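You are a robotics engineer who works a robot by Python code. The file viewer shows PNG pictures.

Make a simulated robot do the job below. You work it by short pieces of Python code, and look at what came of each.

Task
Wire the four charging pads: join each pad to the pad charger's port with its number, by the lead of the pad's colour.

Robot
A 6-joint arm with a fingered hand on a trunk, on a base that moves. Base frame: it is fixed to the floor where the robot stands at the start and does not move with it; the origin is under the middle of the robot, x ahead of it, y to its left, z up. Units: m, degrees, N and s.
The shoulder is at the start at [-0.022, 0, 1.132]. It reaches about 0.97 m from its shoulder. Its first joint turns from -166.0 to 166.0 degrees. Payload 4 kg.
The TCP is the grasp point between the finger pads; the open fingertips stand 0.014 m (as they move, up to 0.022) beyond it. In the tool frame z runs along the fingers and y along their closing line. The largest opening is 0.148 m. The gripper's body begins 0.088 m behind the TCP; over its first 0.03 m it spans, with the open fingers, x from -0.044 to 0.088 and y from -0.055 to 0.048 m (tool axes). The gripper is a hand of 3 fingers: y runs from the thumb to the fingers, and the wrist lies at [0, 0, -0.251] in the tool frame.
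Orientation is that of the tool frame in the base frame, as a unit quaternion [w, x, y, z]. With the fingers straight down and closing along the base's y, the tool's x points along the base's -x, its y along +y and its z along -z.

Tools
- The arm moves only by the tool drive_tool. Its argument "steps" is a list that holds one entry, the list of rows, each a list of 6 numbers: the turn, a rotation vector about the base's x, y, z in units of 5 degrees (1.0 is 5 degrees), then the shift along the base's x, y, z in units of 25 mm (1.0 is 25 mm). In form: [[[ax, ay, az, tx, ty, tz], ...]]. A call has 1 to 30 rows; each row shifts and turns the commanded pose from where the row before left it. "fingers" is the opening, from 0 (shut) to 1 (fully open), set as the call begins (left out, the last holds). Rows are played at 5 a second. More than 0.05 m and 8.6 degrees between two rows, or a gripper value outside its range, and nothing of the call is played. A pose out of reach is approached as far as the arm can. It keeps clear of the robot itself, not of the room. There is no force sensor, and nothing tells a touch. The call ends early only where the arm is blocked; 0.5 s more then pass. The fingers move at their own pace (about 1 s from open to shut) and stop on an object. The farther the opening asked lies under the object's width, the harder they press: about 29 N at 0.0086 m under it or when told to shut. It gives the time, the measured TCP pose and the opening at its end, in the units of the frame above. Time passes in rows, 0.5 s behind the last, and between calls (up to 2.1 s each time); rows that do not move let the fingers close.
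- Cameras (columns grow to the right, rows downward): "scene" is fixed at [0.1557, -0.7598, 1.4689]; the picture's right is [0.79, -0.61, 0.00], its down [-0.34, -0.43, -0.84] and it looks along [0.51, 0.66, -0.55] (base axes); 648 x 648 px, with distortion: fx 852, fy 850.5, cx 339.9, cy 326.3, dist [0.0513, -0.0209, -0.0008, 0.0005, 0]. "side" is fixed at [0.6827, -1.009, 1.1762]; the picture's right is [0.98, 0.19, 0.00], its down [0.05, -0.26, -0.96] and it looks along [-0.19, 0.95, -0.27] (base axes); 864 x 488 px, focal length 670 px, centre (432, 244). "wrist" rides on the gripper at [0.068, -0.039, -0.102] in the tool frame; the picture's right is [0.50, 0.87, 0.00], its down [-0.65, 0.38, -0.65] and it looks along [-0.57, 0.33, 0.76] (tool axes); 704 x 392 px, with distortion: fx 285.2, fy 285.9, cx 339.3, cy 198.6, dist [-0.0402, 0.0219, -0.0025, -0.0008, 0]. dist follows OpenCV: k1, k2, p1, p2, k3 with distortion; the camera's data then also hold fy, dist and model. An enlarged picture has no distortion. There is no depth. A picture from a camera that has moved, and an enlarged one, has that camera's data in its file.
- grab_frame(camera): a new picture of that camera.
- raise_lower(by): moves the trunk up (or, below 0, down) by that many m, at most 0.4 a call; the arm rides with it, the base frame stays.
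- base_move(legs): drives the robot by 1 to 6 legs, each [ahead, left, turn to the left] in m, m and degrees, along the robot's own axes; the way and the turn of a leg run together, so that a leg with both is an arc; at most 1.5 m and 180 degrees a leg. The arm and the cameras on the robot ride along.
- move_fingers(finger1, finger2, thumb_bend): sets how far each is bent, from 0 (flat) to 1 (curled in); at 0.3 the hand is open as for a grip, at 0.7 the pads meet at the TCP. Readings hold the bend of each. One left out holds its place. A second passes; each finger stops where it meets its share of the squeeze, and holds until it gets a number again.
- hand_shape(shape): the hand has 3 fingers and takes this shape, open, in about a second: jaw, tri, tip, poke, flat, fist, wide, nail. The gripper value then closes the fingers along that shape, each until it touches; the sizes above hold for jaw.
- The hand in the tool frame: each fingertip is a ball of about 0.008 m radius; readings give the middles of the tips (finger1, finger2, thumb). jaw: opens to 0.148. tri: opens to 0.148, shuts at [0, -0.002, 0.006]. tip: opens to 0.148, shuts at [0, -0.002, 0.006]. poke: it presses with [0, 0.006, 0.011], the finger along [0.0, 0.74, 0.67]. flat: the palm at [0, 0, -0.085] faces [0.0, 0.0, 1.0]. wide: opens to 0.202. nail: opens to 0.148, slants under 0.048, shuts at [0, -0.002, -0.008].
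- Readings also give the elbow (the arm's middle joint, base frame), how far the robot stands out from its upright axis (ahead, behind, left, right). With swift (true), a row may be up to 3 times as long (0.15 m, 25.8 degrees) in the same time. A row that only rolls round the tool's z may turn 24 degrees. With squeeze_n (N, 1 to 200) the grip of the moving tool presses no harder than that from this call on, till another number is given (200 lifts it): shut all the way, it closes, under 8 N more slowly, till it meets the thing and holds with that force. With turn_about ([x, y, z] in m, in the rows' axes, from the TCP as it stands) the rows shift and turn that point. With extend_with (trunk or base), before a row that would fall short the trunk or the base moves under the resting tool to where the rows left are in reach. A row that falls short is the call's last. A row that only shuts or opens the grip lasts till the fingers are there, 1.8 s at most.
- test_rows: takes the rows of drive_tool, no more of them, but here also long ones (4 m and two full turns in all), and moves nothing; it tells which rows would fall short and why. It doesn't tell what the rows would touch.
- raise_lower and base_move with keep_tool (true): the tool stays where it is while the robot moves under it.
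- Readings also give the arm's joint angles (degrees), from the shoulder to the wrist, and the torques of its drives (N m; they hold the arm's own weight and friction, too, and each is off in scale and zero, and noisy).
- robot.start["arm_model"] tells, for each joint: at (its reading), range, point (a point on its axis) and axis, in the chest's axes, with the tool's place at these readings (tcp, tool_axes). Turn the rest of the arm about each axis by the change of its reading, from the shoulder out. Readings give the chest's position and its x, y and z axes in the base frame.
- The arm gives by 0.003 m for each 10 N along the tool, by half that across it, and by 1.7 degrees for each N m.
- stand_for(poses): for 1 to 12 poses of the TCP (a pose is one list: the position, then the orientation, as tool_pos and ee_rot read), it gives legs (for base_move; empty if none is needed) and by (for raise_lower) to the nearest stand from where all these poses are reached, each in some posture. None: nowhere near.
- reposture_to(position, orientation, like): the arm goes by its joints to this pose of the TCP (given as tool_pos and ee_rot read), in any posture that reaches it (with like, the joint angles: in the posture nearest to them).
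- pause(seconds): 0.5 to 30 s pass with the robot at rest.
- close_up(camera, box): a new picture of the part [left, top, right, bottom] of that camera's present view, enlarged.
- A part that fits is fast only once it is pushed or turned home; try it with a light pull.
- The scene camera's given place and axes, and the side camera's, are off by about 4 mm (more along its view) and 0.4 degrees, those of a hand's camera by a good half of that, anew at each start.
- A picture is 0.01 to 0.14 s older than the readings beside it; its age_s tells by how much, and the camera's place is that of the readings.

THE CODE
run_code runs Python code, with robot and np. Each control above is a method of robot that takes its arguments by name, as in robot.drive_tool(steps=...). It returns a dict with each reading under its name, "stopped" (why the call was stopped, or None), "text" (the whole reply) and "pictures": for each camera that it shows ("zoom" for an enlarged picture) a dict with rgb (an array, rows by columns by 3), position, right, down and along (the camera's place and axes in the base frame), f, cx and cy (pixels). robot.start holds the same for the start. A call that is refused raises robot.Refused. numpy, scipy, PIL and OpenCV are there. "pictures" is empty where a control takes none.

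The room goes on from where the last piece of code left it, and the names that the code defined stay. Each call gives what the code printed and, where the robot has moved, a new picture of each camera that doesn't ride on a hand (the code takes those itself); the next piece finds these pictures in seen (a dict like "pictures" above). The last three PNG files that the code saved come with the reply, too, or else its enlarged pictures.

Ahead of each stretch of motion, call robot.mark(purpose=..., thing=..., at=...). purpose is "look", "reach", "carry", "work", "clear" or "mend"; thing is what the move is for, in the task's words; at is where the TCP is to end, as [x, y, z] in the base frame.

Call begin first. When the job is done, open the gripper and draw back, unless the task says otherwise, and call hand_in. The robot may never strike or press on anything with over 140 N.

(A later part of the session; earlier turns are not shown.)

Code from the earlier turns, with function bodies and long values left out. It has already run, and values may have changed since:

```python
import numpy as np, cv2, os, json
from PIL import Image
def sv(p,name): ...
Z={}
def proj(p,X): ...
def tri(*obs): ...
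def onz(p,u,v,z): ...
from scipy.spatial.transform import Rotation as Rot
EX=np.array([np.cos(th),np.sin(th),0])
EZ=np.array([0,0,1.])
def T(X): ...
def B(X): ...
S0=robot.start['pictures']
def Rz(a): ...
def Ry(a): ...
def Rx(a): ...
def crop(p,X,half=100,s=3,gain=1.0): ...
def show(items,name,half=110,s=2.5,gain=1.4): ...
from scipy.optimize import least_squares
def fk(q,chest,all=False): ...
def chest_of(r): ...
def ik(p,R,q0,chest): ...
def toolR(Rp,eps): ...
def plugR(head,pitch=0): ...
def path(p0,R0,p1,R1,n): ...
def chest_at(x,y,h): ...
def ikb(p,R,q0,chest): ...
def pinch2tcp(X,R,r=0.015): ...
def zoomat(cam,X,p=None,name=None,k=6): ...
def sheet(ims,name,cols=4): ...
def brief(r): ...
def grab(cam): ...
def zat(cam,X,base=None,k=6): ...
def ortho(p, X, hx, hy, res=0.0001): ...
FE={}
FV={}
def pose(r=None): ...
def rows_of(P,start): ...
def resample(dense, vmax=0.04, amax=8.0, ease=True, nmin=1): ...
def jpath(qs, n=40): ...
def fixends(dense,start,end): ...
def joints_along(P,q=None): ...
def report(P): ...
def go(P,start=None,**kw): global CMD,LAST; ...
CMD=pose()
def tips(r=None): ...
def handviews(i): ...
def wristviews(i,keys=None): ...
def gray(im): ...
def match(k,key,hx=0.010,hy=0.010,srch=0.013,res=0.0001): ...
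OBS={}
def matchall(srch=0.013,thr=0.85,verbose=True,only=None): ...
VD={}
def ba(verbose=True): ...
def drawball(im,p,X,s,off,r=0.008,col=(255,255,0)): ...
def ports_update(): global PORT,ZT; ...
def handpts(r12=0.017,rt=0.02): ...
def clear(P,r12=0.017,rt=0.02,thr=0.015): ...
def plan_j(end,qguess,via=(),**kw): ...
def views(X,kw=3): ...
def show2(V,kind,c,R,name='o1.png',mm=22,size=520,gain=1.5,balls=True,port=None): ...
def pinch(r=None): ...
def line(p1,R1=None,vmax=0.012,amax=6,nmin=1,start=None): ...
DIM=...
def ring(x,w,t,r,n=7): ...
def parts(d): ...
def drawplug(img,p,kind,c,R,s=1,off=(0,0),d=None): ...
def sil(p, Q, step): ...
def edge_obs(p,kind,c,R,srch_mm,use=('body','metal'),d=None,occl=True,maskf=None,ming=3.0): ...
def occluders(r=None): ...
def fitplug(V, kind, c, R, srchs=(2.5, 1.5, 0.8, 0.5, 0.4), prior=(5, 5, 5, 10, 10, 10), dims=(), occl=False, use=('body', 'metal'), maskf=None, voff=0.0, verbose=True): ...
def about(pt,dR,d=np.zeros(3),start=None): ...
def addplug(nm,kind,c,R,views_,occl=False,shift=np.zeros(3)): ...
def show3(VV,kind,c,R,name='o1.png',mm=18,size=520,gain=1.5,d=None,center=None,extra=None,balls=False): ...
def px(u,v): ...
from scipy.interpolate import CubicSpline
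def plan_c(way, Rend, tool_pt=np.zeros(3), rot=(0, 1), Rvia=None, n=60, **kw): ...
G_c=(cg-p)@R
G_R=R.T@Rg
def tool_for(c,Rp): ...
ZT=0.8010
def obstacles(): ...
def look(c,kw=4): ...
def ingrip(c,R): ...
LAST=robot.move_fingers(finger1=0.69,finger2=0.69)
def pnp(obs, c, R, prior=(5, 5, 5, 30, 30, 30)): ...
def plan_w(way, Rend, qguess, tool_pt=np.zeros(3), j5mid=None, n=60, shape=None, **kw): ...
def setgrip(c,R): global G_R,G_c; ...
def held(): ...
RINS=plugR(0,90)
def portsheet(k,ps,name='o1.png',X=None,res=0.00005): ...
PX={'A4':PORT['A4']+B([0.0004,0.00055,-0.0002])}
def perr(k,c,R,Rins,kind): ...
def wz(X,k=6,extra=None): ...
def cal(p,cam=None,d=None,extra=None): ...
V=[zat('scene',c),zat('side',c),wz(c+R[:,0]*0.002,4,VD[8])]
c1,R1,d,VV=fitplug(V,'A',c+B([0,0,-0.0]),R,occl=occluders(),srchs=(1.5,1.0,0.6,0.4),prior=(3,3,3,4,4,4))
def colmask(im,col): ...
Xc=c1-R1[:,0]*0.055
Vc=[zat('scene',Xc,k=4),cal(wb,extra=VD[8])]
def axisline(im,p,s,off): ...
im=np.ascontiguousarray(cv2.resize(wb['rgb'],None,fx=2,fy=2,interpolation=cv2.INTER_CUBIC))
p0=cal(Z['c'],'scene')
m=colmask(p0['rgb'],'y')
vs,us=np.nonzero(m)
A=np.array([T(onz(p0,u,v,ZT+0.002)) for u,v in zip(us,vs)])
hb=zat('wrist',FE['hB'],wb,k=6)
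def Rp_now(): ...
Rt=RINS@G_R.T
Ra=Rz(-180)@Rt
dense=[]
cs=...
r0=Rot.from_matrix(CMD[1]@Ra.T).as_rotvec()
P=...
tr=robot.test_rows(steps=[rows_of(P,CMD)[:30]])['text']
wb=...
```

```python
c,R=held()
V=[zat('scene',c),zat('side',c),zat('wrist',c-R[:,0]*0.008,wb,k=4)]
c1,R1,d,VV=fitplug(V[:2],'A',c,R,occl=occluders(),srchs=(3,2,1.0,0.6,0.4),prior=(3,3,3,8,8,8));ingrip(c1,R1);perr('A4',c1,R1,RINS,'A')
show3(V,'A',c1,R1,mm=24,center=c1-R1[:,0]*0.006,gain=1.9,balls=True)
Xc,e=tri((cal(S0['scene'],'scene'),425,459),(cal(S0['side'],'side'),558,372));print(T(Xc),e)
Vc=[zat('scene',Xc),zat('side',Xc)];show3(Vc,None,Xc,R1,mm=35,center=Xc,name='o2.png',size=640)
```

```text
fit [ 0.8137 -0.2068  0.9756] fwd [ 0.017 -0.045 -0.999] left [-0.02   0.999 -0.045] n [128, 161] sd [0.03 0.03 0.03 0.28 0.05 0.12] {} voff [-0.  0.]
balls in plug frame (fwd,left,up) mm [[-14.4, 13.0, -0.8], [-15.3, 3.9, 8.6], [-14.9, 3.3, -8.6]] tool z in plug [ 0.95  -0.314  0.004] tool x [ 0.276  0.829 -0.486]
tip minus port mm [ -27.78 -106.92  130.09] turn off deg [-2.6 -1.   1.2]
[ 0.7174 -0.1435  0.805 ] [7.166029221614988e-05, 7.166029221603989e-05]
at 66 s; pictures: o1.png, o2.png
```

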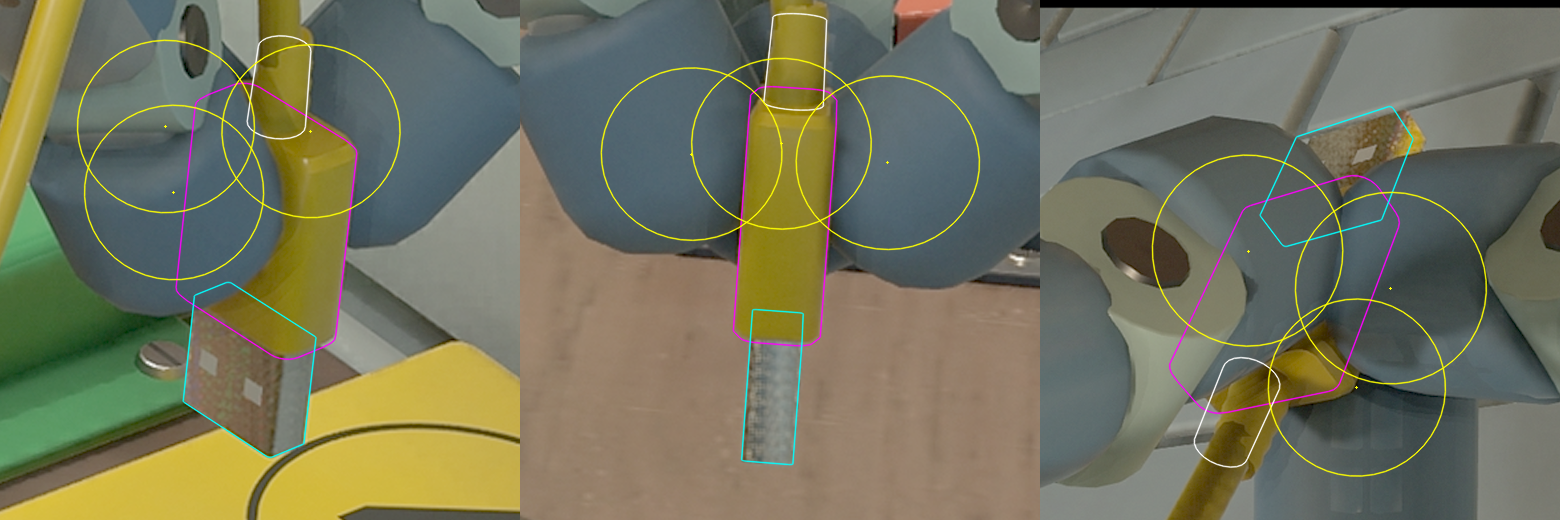

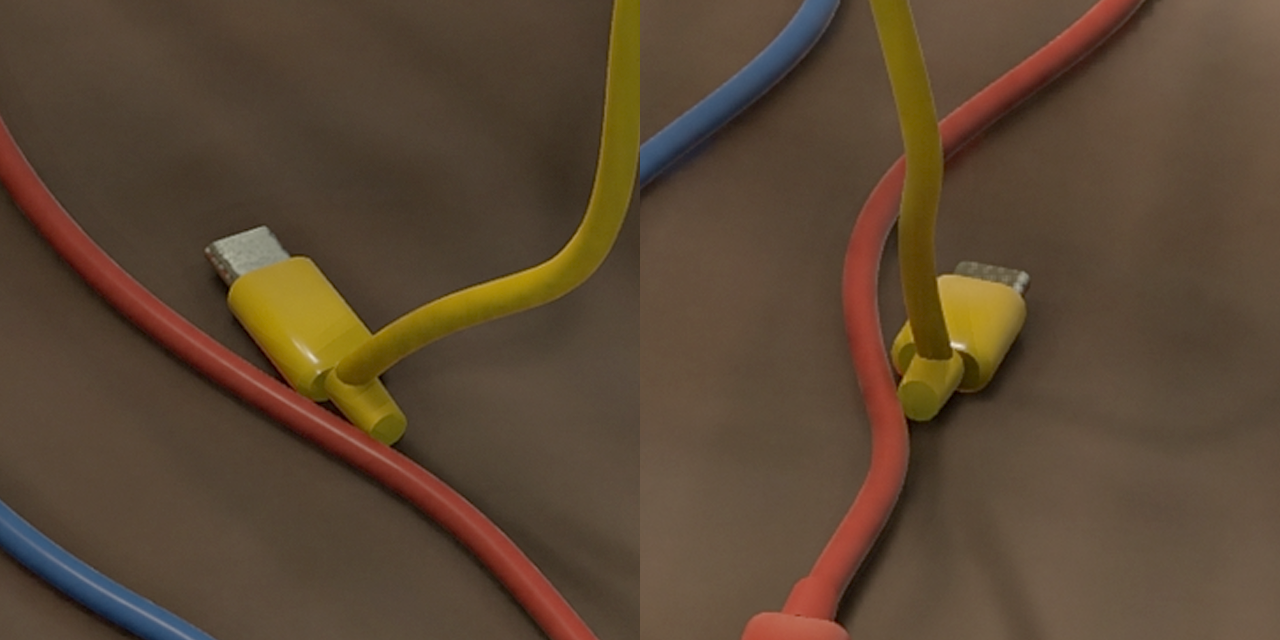

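```python
setgrip(c1,R1);Rt=RINS@G_R.T
P=plan_c([B([0.825,-0.205,1.018]),B([0.85,-0.26,1.025]),B([0.855,-0.325,0.995])],Rz(12)@Rt,G_c,vmax=0.018)
report(P)
tr=robot.test_rows(steps=[rows_of(P,CMD)[:30]])['text'];print(tr)
if tr.startswith('every'):
    go(P);wb=grab('wrist');sv(wb,'w.png')
```

```text
[ 0.816 -0.195  0.999] z [ 0.03 -0.36 -0.93] wrist [ 0.81  -0.105  1.233] [ 39  27  75 -13  59 -55   0]
[ 0.818 -0.192  1.015] z [ 0.03 -0.35 -0.94] wrist [ 0.811 -0.103  1.25 ] [ 39  26  73 -12  61 -57   0]
[ 0.822 -0.193  1.031] z [ 0.04 -0.35 -0.94] wrist [ 0.814 -0.106  1.267] [ 39  26  70 -11  64 -59   0]
[ 0.83  -0.203  1.042] z [ 0.04 -0.34 -0.94] wrist [ 0.819 -0.118  1.278] [ 40  28  65 -10  66 -62   0]
[ 0.837 -0.218  1.045] z [ 0.05 -0.34 -0.94] wrist [ 0.826 -0.134  1.281] [ 41  31  60  -9  68 -64   0]
[ 0.843 -0.234  1.045] z [ 0.05 -0.33 -0.94] wrist [ 0.831 -0.15   1.282] [ 42  34  55  -8  70 -67   0]
[ 0.849 -0.249  1.043] z [ 0.05 -0.33 -0.94] wrist [ 0.835 -0.167  1.28 ] [ 43  37  50  -7  72 -69   0]
[ 0.852 -0.265  1.038] z [ 0.06 -0.32 -0.94] wrist [ 0.838 -0.184  1.275] [ 44  40  46  -6  73 -72   0]
[ 0.854 -0.281  1.032] z [ 0.06 -0.32 -0.95] wrist [ 0.839 -0.201  1.27 ] [ 46  43  42  -5  75 -74   0]
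[ 0.854 -0.296  1.024] z [ 0.06 -0.31 -0.95] wrist [ 0.838 -0.217  1.262] [ 47  45  38  -5  76 -76   0]
[ 0.854 -0.31   1.016] z [ 0.07 -0.31 -0.95] wrist [ 0.837 -0.233  1.254] [ 48  48  34  -4  77 -78   0]
[ 0.853 -0.316  1.013] z [ 0.07 -0.31 -0.95] wrist [ 0.836 -0.239  1.251] [ 48  50  32  -3  77 -79   0]
every row is in reach
fingertips at the last pose, as now bent (base frame): [[0.797, -0.432, 1.009], [0.806, -0.441, 1.01], [0.789, -0.442, 1.01]]
t 69.0 T [ 0.8519 -0.3151  1.0137] err mm [-1.3  0.7  1. ] deg [ 0.06 -0.18  0.06] w 0.0072 [0.72, 0.69, 0.68] [[0.0044, 0.0013, 0.002], [-0.0082, 0.0062, 0.0047], [0.0001, -0.0101, 0.0045]] [48.2, 48.7, 0.0, 33.3, -3.3, 76.2, -79.3]
at 69 s; pictures: scene, side, w.png
```

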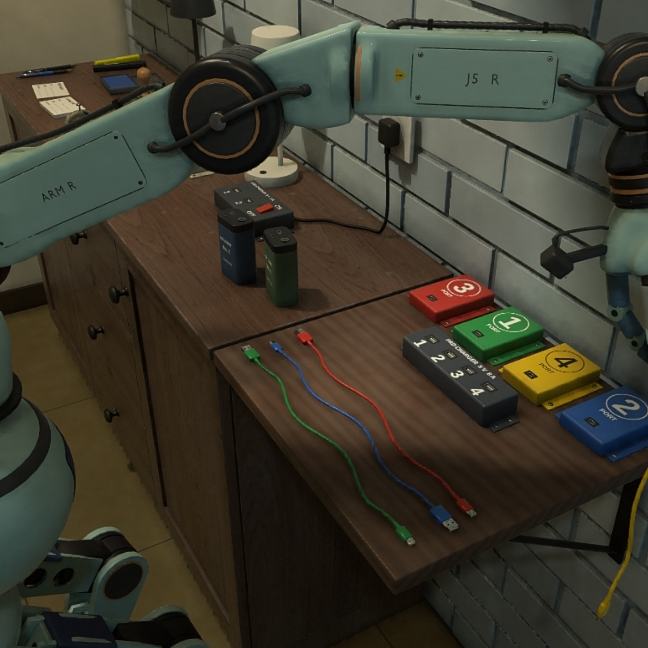

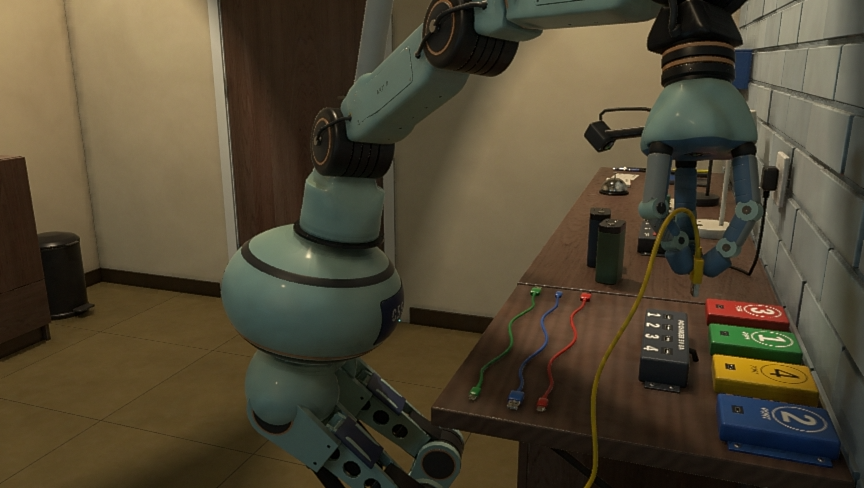

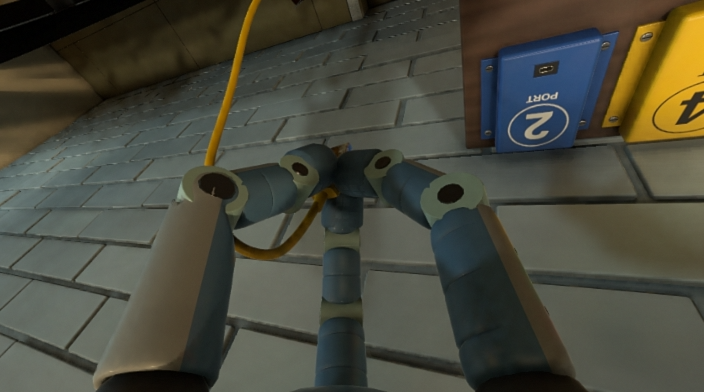

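```python
ERR=B([-0.0018,0,0.0004])
P=plan_c([B([0.851,-0.29,0.93]),B([0.846,-0.21,0.885]),B([0.8435,-0.13,0.868]),PX['A4']+EZ*(0.0116+0.006)-ERR],Rt,G_c,rot=(0,0.7),vmax=0.02)
clear(P,0.011,0.011,thr=0.015)
go(P)
def measure(k,kind,Rins,srchs=(2,1.2,0.7,0.4),prior=(2,2,2,3,3,3),wrist=True,mm=18,init=None):
    c,R=init or held()
    V=[zat('scene',c),zat('side',c)]
    c1,R1,d,VV=fitplug(V,kind,c,R,occl=occluders(),srchs=srchs,prior=prior,maskf=lambda X:X[2]>PX[k][2]+0.0008);ingrip(c1,R1);e,a=perr(k,c1,R1,Rins,kind)
    if wrist: VV=VV+[zat('wrist',c1+R1[:,0]*0.004,None,k=4)]
    show3(VV,kind,c1,R1,mm=mm,center=c1+R1[:,0]*0.001,gain=1.9,extra=lambda im,p,s,off:drawport(im,p,s,off,k))
    return c1,R1,e,a
def drawport(im,p,s,off,k):
    w,t,r=(0.0144,0.0068,0.0012) if k[0]=='A' else (0.0104,0.0046,0.0022)
    uv=proj(p,PX[k]+ring(0,w,t,r)@plugR(0,90).T)
    cv2.polylines(im,[np.round(((uv-off+0.5)*s-0.5)*16).astype(np.int32)],True,(0,255,0),1,cv2.LINE_AA,4)
c1,R1,e,a=measure('A4','A',RINS)
```

```text
clear: {}
t 74.8 T [ 0.842  -0.0931  0.8686] err mm [-1.7 -2.  -0.3] deg [ 0.05 -0.01 -0.12] w 0.007 [0.72, 0.69, 0.68] [[0.0044, 0.0013, 0.002], [-0.0083, 0.0047, 0.005], [0.0001, -0.0101, 0.0045]] [27.5, 32.5, 0.0, 85.0, -16.6, 48.1, -37.1]
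fit [ 0.8419 -0.1013  0.8507] fwd [-0.005 -0.015 -1.   ] left [ 0.031  0.999 -0.015] n [105, 132] sd [0.03 0.03 0.01 0.16 0.07 0.15] {} voff [-0.  0.]
balls in plug frame (fwd,left,up) mm [[-14.8, 11.5, -1.3], [-14.8, 1.9, 8.1], [-15.1, 1.7, -8.9]] tool z in plug [ 0.954 -0.298  0.017] tool x [ 0.266  0.819 -0.508]
tip minus port mm [ 0.16 -1.05  5.18] turn off deg [-0.8  0.3 -1.8]
at 76 s; pictures: scene, side, o1.png
```

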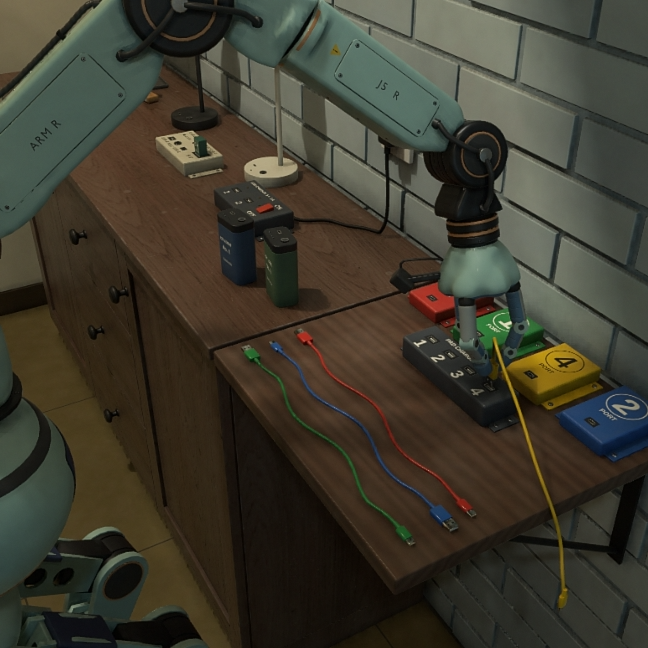

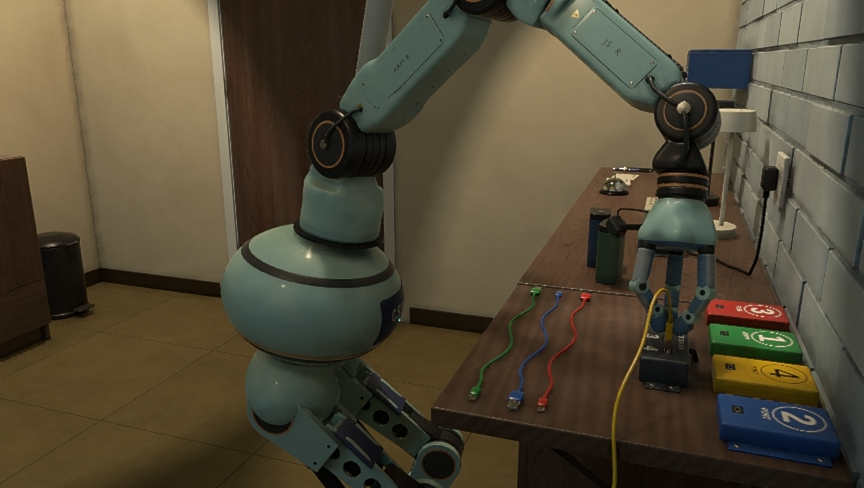

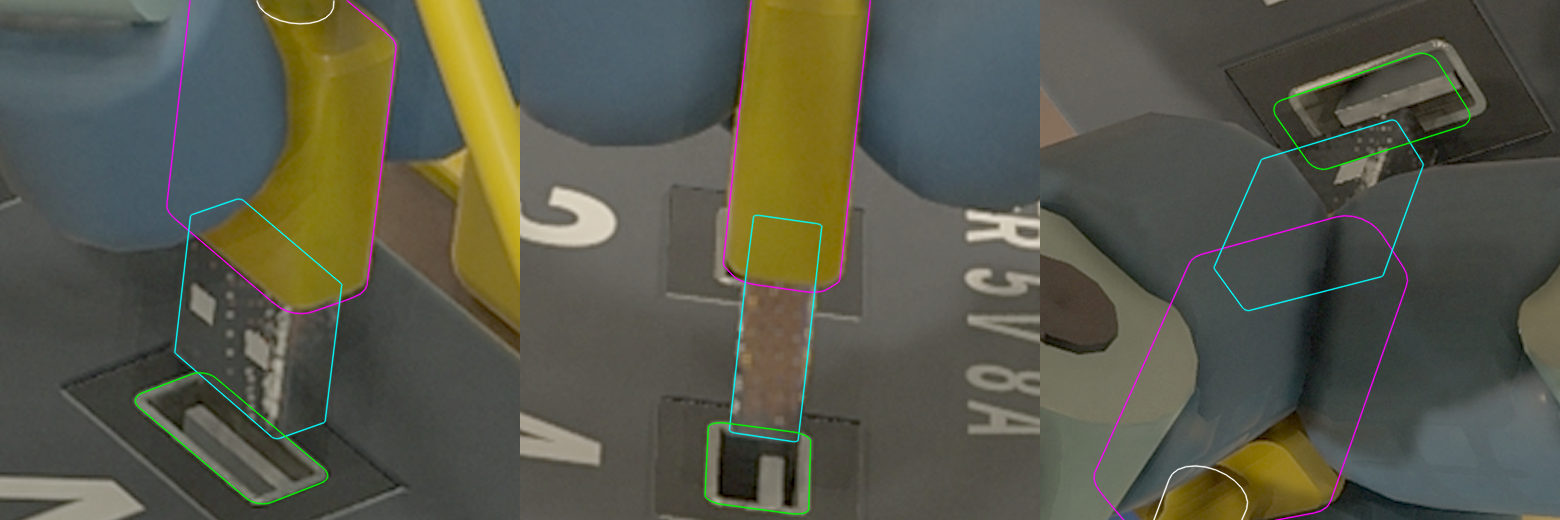

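```python
VID=[20]
def anchor(near,verbose=True):
    # pose correction of the hand camera at this stop, from the printed labels
    VID[0]+=1;i=VID[0];keys=[k for k in FE if k[0]!='h' and np.linalg.norm(FE[k]-near)<0.16]
    wb=wristviews(i,keys);obs=[]
    for k in keys:
        if (k,'wrist',i) in FV:
            uv,sc,d=match(k,(k,'wrist',i),srch=0.004)
            if sc>0.92: obs.append((k,uv));OBS[k,'wrist',i]=uv
    def res(x):
        r=[]
        for k,uv in obs:
            p=cal(FV[k,'wrist',i],extra=x);r+=list((proj(p,FE[k])[0]-uv)/p['f']*np.linalg.norm(FE[k]-p['position'])/0.00012)
        return np.r_[r,x/np.array([.002,.002,.002,.0008,.0008,.0008])]
    s=least_squares(res,np.zeros(6),x_scale=0.001,loss='soft_l1')
    if verbose: print('anchor',[k for k,_ in obs],np.round(s.x*1000,2),'res',np.round(np.abs(s.fun[:-6]).max()*0.12,2) if obs else None)
    return s.x
def measure(k,kind,Rins,srchs=(1.5,1.0,0.6,0.4),prior=(2,2,2,3,3,3),mm=18,init=None,usew=True):
    c,R=init or held();x=anchor(PX[k])
    V=[zat('scene',c),zat('side',c),wz(c+R[:,0]*0.004,4,x)]
    c1,R1,d,VV=fitplug(V if usew else V[:2],kind,c,R,occl=occluders(),srchs=srchs,prior=prior,maskf=lambda X:X[2]>PX[k][2]+0.0008);ingrip(c1,R1);e,a=perr(k,c1,R1,Rins,kind)
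    show3(V,kind,c1,R1,mm=mm,center=c1+R1[:,0]*0.002,gain=1.9,extra=lambda im,p,s,off:drawport(im,p,s,off,k))
    show3(V,None,c1,R1,mm=10,center=PX[k]+EZ*0.003,gain=1.9,name='o2.png')
    return c1,R1,e,a
c1,R1,e,a=measure('A4','A',RINS,init=(c1,R1))
```

```text
anchor ['d2', 'd3', 'd4', 'pCgreen', 'pCblue', 'txt'] [-2.09  0.33  0.43 -1.14  0.39  0.98] res 0.16
fit [ 0.8419 -0.1015  0.8508] fwd [-0.007 -0.014 -1.   ] left [ 0.031  0.999 -0.015] n [112, 131, 51] sd [0.03 0.02 0.01 0.15 0.06 0.13] {} voff [-0.  0.  0.  0.]
balls in plug frame (fwd,left,up) mm [[-14.6, 11.8, -1.4], [-14.7, 2.1, 8.1], [-14.9, 1.9, -9.0]] tool z in plug [ 0.954 -0.299  0.019] tool x [ 0.267  0.819 -0.507]
tip minus port mm [ 0.13 -1.27  5.31] turn off deg [-0.8  0.4 -1.8]
at 76 s; pictures: o1.png, o2.png
```

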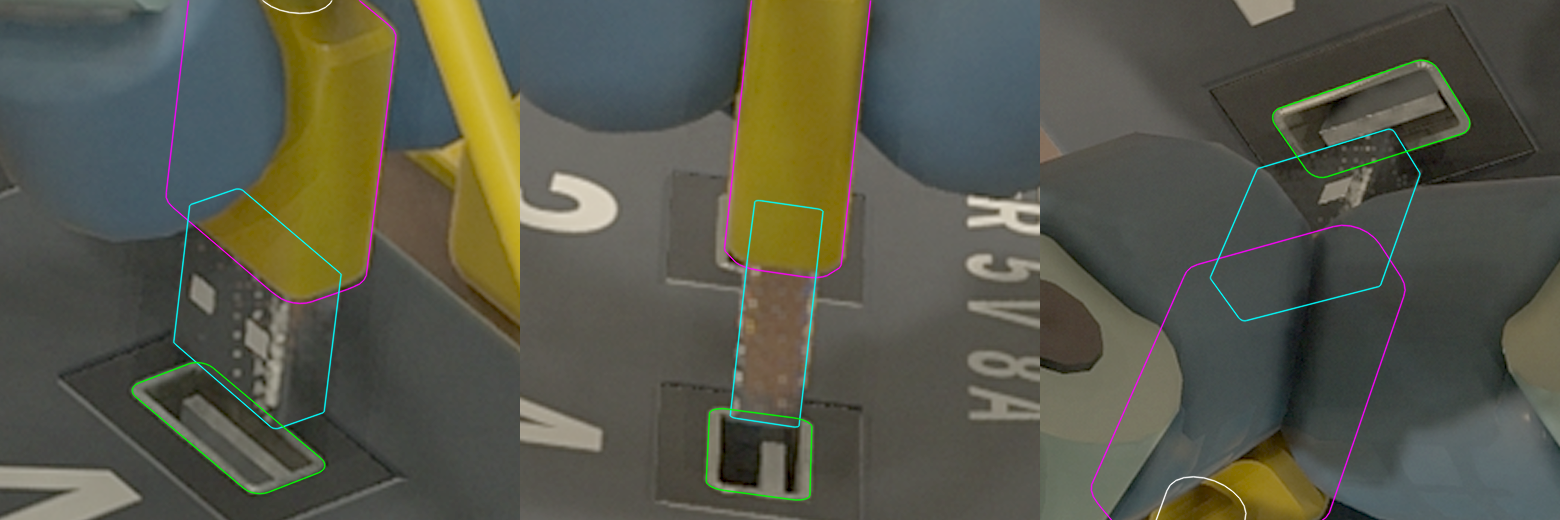

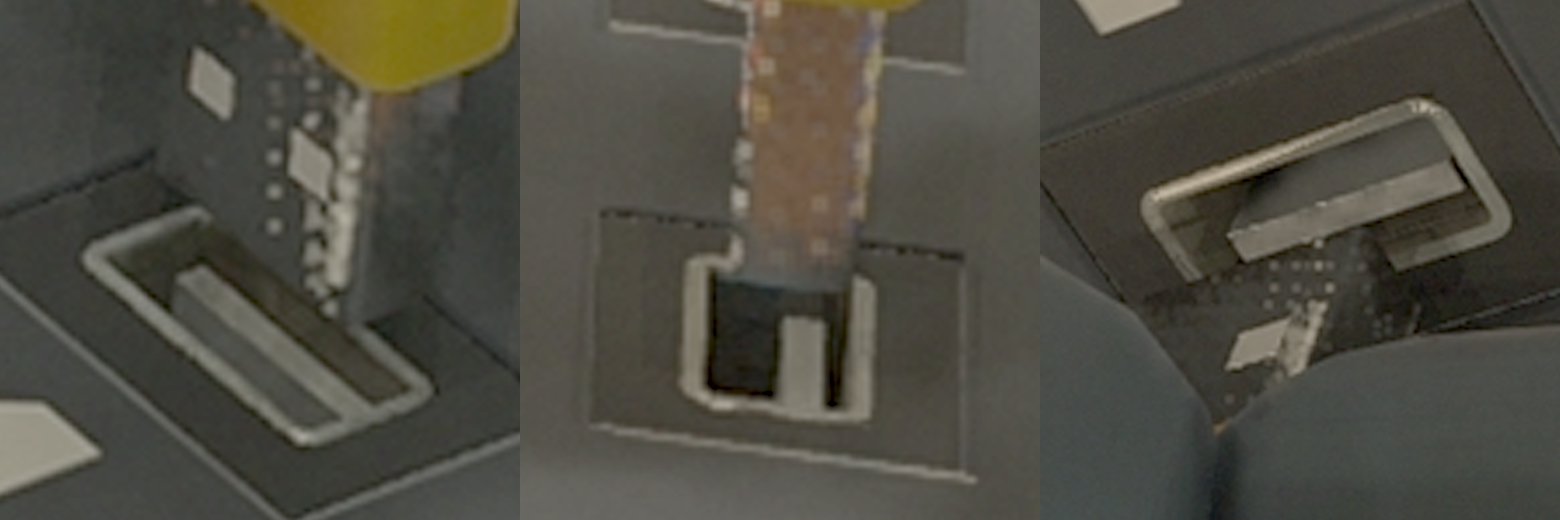

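```python
def align(c,R,k,kind,Rins,h,gain=1.0,rot=1.0,**kw):
    tip=c+R[:,0]*DIM[kind]['ml'];dR=Rot.from_rotvec(Rot.from_matrix(Rins@R.T).as_rotvec()*rot).as_matrix()
    d=PX[k]+EZ*h-tip;d[:2]*=gain
    e=about(tip,dR,d);m=about(tip,dR,d*np.array([1,1,0.5]))
    return go(resample([CMD,m,e],vmax=0.003,amax=2,ease=False,nmin=2),**kw)
setgrip(c1,R1);align(c1,R1,'A4','A',RINS,0.001)
c1,R1,e,a=measure('A4','A',RINS)
```

```text
t 76.8 T [ 0.8409 -0.0893  0.8653] err mm [-2.2  1.   0.6] deg [0.05 0.01 0.09] w 0.0071 [0.72, 0.69, 0.68] [[0.0034, 0.0018, 0.0031], [-0.0083, 0.0047, 0.005], [0.0001, -0.0101, 0.0045]] [27.9, 32.3, 0.0, 86.0, -15.4, 46.4, -39.8]
anchor ['d2', 'd3', 'd4', 'pCgreen', 'pCblue', 'txt'] [-1.11 -0.91 -0.9  -1.75 -0.9  -0.24] res 0.11
fit [ 0.8422 -0.0965  0.8471] fwd [ 0.012  0.021 -1.   ] left [-0.01   1.     0.021] n [81, 127, 46] sd [0.03 0.03 0.01 0.16 0.07 0.15] {} voff [ 0.  0. -0. -0.]
balls in plug frame (fwd,left,up) mm [[-13.9, 10.3, -1.1], [-14.9, 1.5, 7.3], [-15.4, 1.4, -9.7]] tool z in plug [ 0.948 -0.319  0.005] tool x [ 0.278  0.817 -0.506]
tip minus port mm [0.62 4.17 1.53] turn off deg [ 1.2 -0.7  0.6]
at 78 s; pictures: scene, side, o1.png, o2.png
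```

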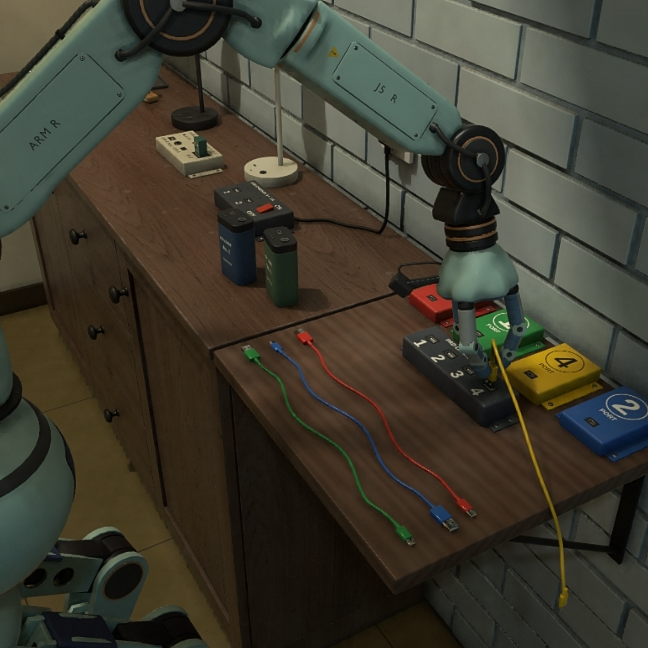

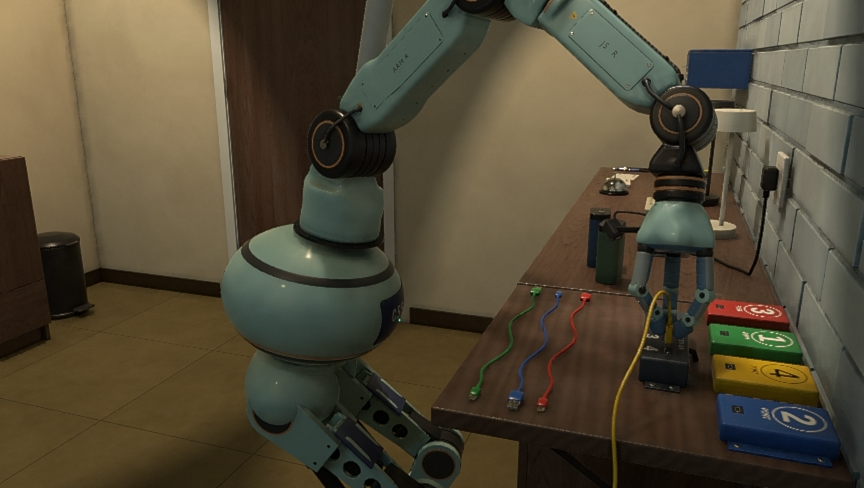

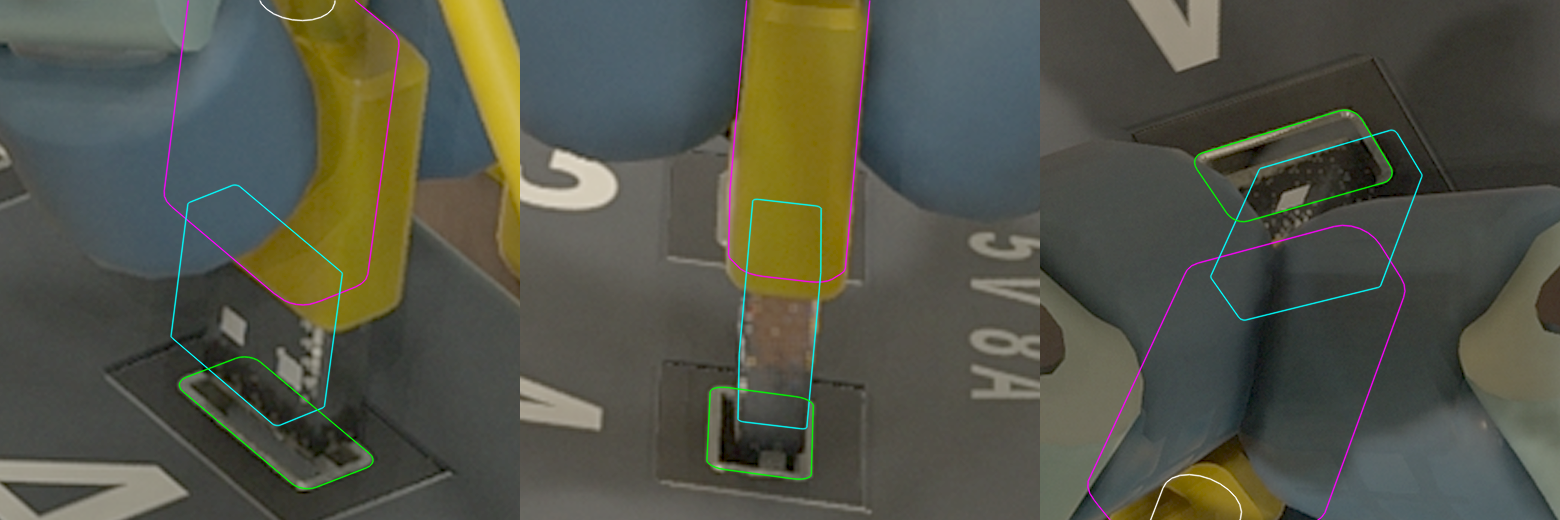

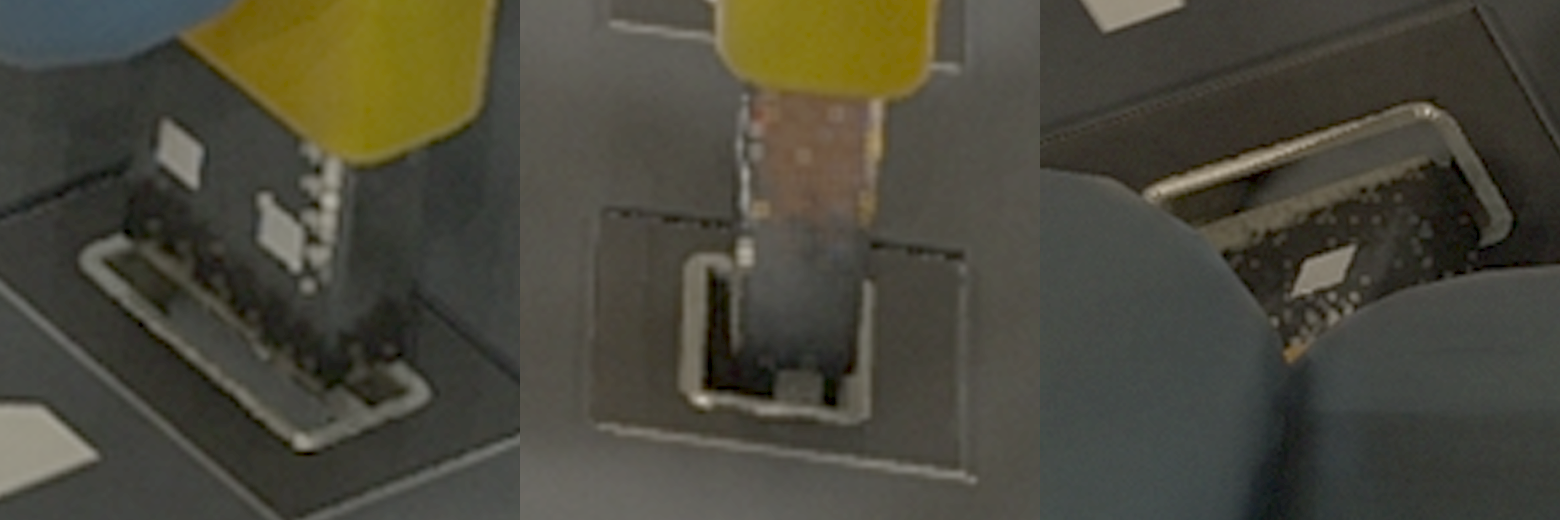

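```python
def setgrip(c,R):
    global G_c,G_R
    p,Rt=CMD;G_c=(c-p)@Rt;G_R=Rt.T@R
def held():
    p,Rt=CMD;return p+Rt@G_c,Rt@G_R
c1,R1,e,a=measure('A4','A',RINS,init=(PX['A4']+EZ*0.0128+EX*0.0004,RINS),srchs=(1.2,0.8,0.5,0.4))
```

```text
anchor ['d2', 'd3', 'd4', 'pCgreen', 'pCblue', 'txt'] [-1.12 -0.85 -0.8  -1.76 -0.91 -0.22] res 0.1
fit [ 0.8422 -0.1001  0.8469] fwd [ 0.011  0.011 -1.   ] left [0.01  1.    0.011] n [117, 139, 45] sd [0.03 0.02 0.01 0.14 0.06 0.12] {} voff [-0. -0.  0. -0.]
balls in plug frame (fwd,left,up) mm [[-14.1, 13.7, -1.4], [-15.0, 5.1, 7.2], [-15.5, 4.7, -9.8]] tool z in plug [ 0.951 -0.309  0.012] tool x [ 0.27   0.809 -0.522]
tip minus port mm [0.66 0.46 1.41] turn off deg [ 0.6 -0.6 -0.6]
at 78 s; pictures: o1.png, o2.png
```

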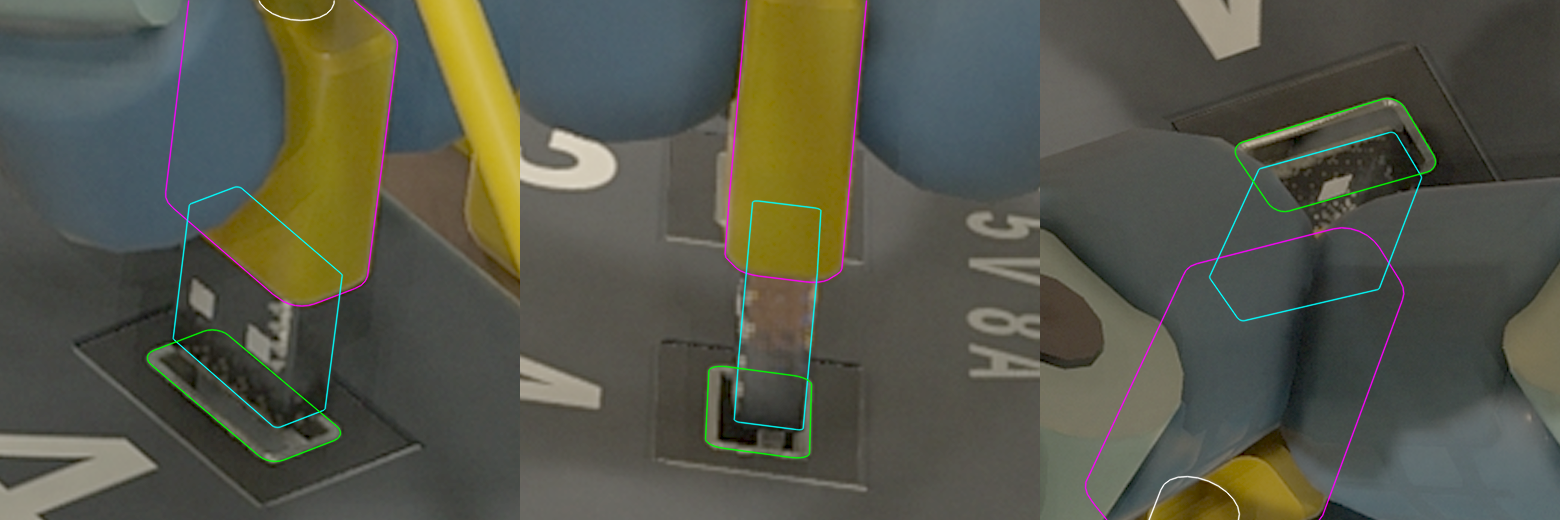

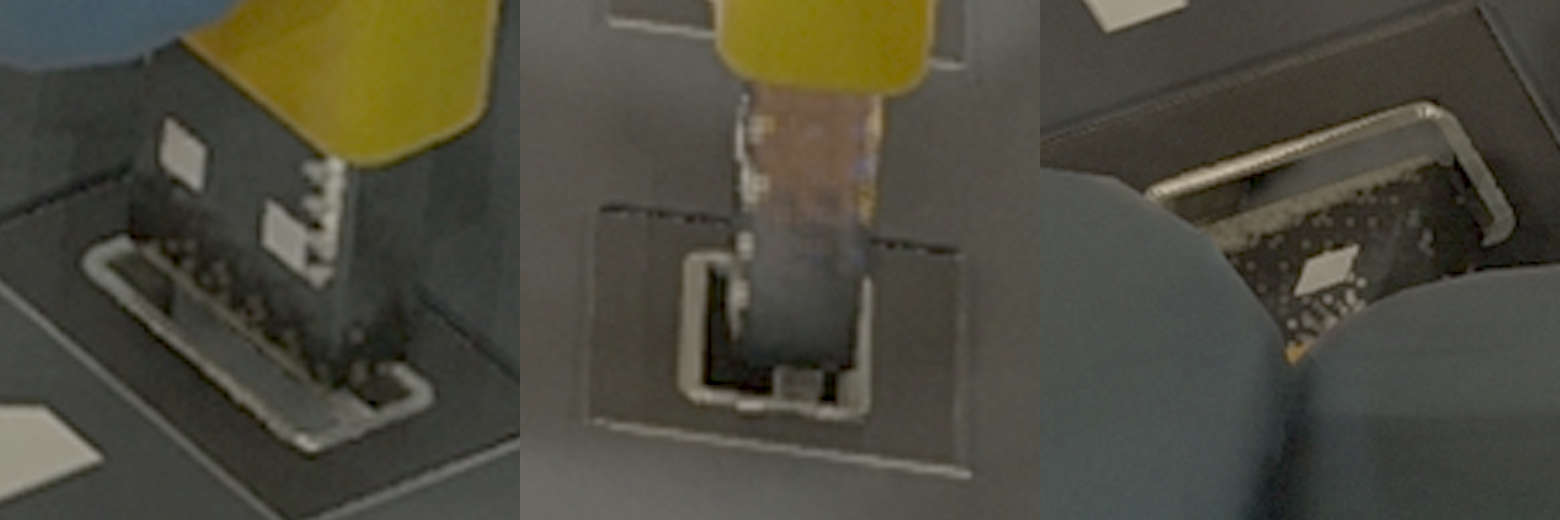

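```python
setgrip(c1,R1)
robot.mark(purpose='work',thing='yellow lead, large plug, into charger port 4',at=[float(x) for x in CMD[0]-[0,0,0.013]])
tq0=np.array(LAST['joint torques'])
p0=CMD[0]+B([-0.0006,-0.0004,0])
go([(p0,CMD[1]),(p0-EZ*0.001,CMD[1]),(p0-EZ*0.003,CMD[1]),(p0-EZ*0.0055,CMD[1])])
print(np.array(LAST['joint torques'])-tq0)
c1,R1,e,a=measure('A4','A',RINS,srchs=(2.5,1.5,0.8,0.5,0.4))
```

```text
t 78.7 T [ 0.8408 -0.0894  0.8639] err mm [-1.6  1.2  4.7] deg [-0.   -0.09  0.1 ] w 0.0072 [0.73, 0.7, 0.68] [[0.0034, 0.0025, 0.002], [-0.0083, 0.0047, 0.005], [0.0001, -0.0101, 0.0045]] [27.9, 32.4, 0.0, 86.3, -15.6, 46.0, -39.6]
[-1.11  4.5  -0.09  2.22  0.28  0.11  0.  ]
anchor ['d2', 'd3', 'd4', 'pCgreen', 'pCblue', 'txt'] [-2.17 -1.72  0.6  -0.55  0.25  0.17] res 0.1
fit [ 0.8411 -0.1006  0.8428] fwd [ 0.    -0.005 -1.   ] left [ 0.018  1.    -0.005] n [58, 86, 1] sd [0.08 0.04 0.02 0.16 0.09 0.18] {} voff [ 0. -0. -0. -0.]
balls in plug frame (fwd,left,up) mm [[-18.0, 14.6, -0.1], [-18.0, 5.3, 8.0], [-18.2, 4.8, -9.0]] tool z in plug [ 0.955 -0.295  0.027] tool x [ 0.264  0.809 -0.525]
tip minus port mm [-0.61 -0.25 -2.76] turn off deg [-0.3 -0.  -1. ]
at 79 s; pictures: scene, side, o1.png, o2.png
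```

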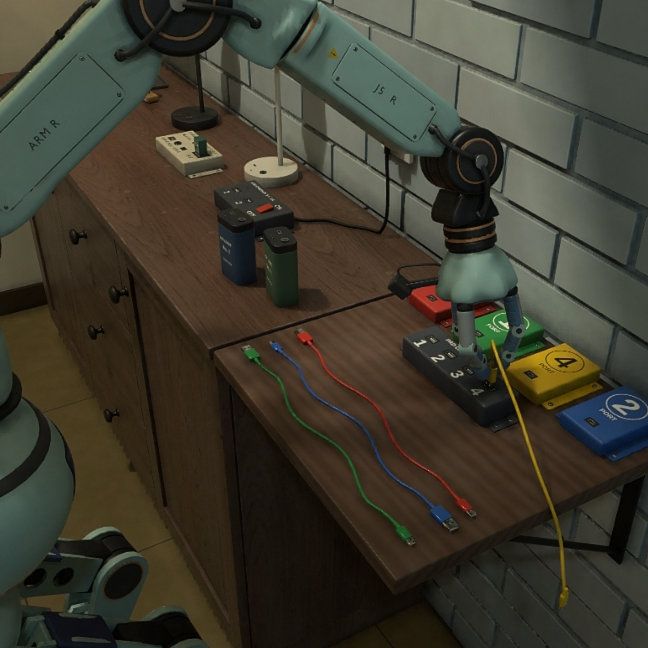

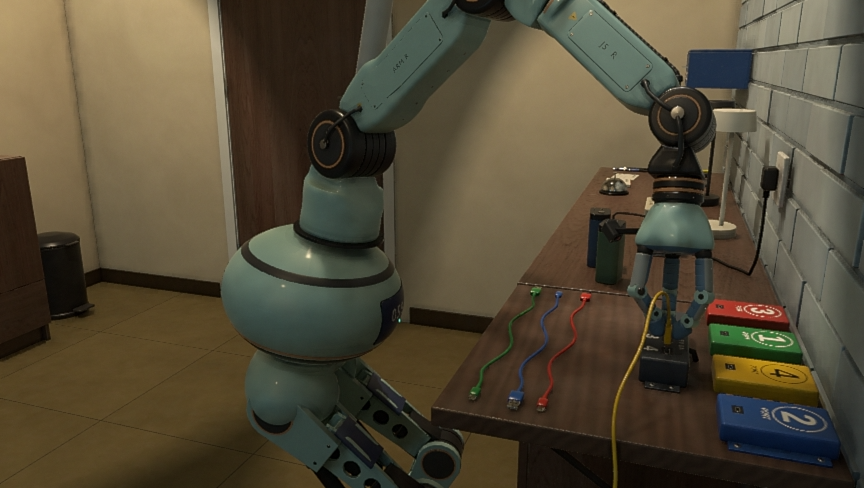

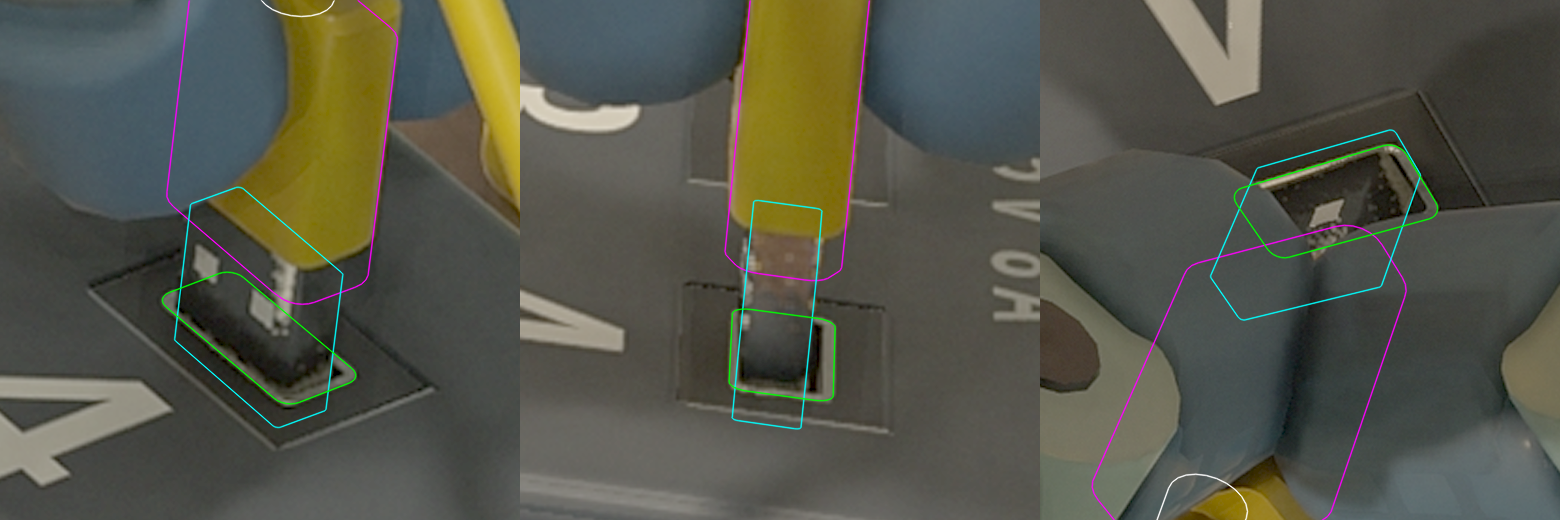

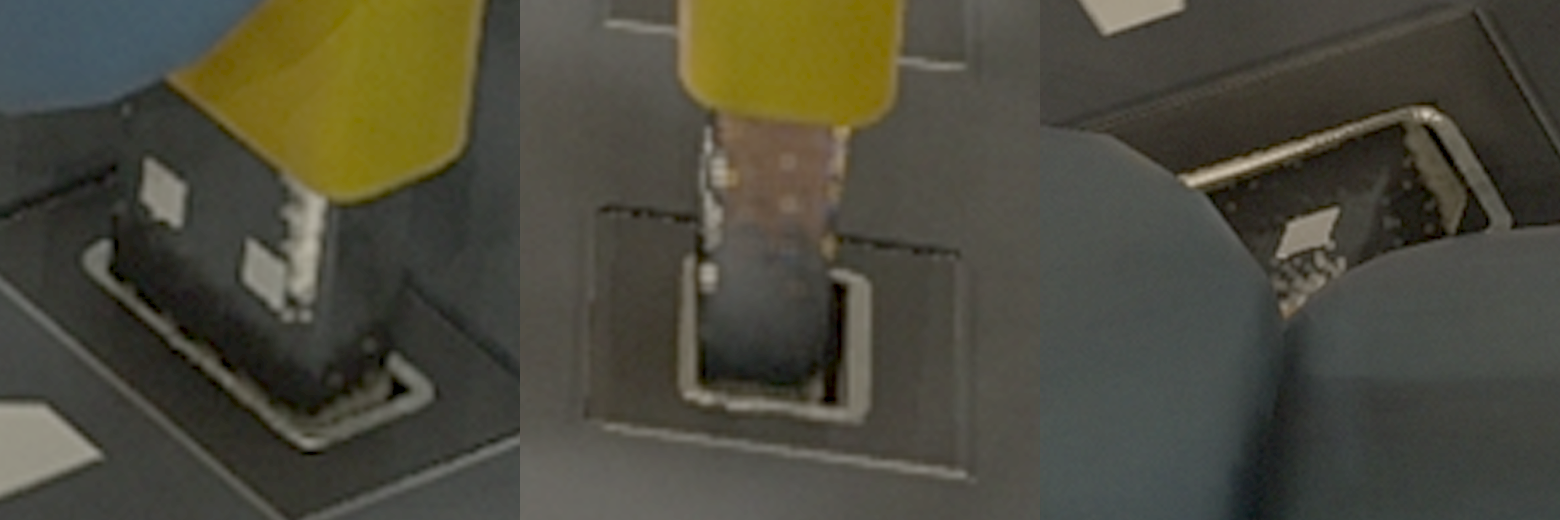

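```python
c1,R1,e,a=measure('A4','A',RINS,init=(PX['A4']+EZ*0.0116-EX*0.0005,RINS),srchs=(1.0,0.7,0.5,0.4))
```

```text
anchor ['d2', 'd3', 'd4', 'pCgreen', 'pCblue', 'txt'] [-2.17 -1.72  0.6  -0.55  0.25  0.17] res 0.1
fit [ 0.841  -0.1006  0.8459] fwd [ 0.008  0.001 -1.   ] left [-0.01  1.    0.  ] n [81, 106, 14] sd [0.03 0.03 0.02 0.15 0.07 0.14] {} voff [ 0. -0. -0. -0.]
balls in plug frame (fwd,left,up) mm [[-14.8, 14.6, 0.5], [-14.7, 5.2, 8.4], [-15.1, 5.1, -8.7]] tool z in plug [ 0.954 -0.3    0.012] tool x [ 0.265  0.822 -0.504]
tip minus port mm [-0.6  -0.16  0.4 ] turn off deg [ 0.  -0.4  0.6]
at 79 s; pictures: o1.png, o2.png
```

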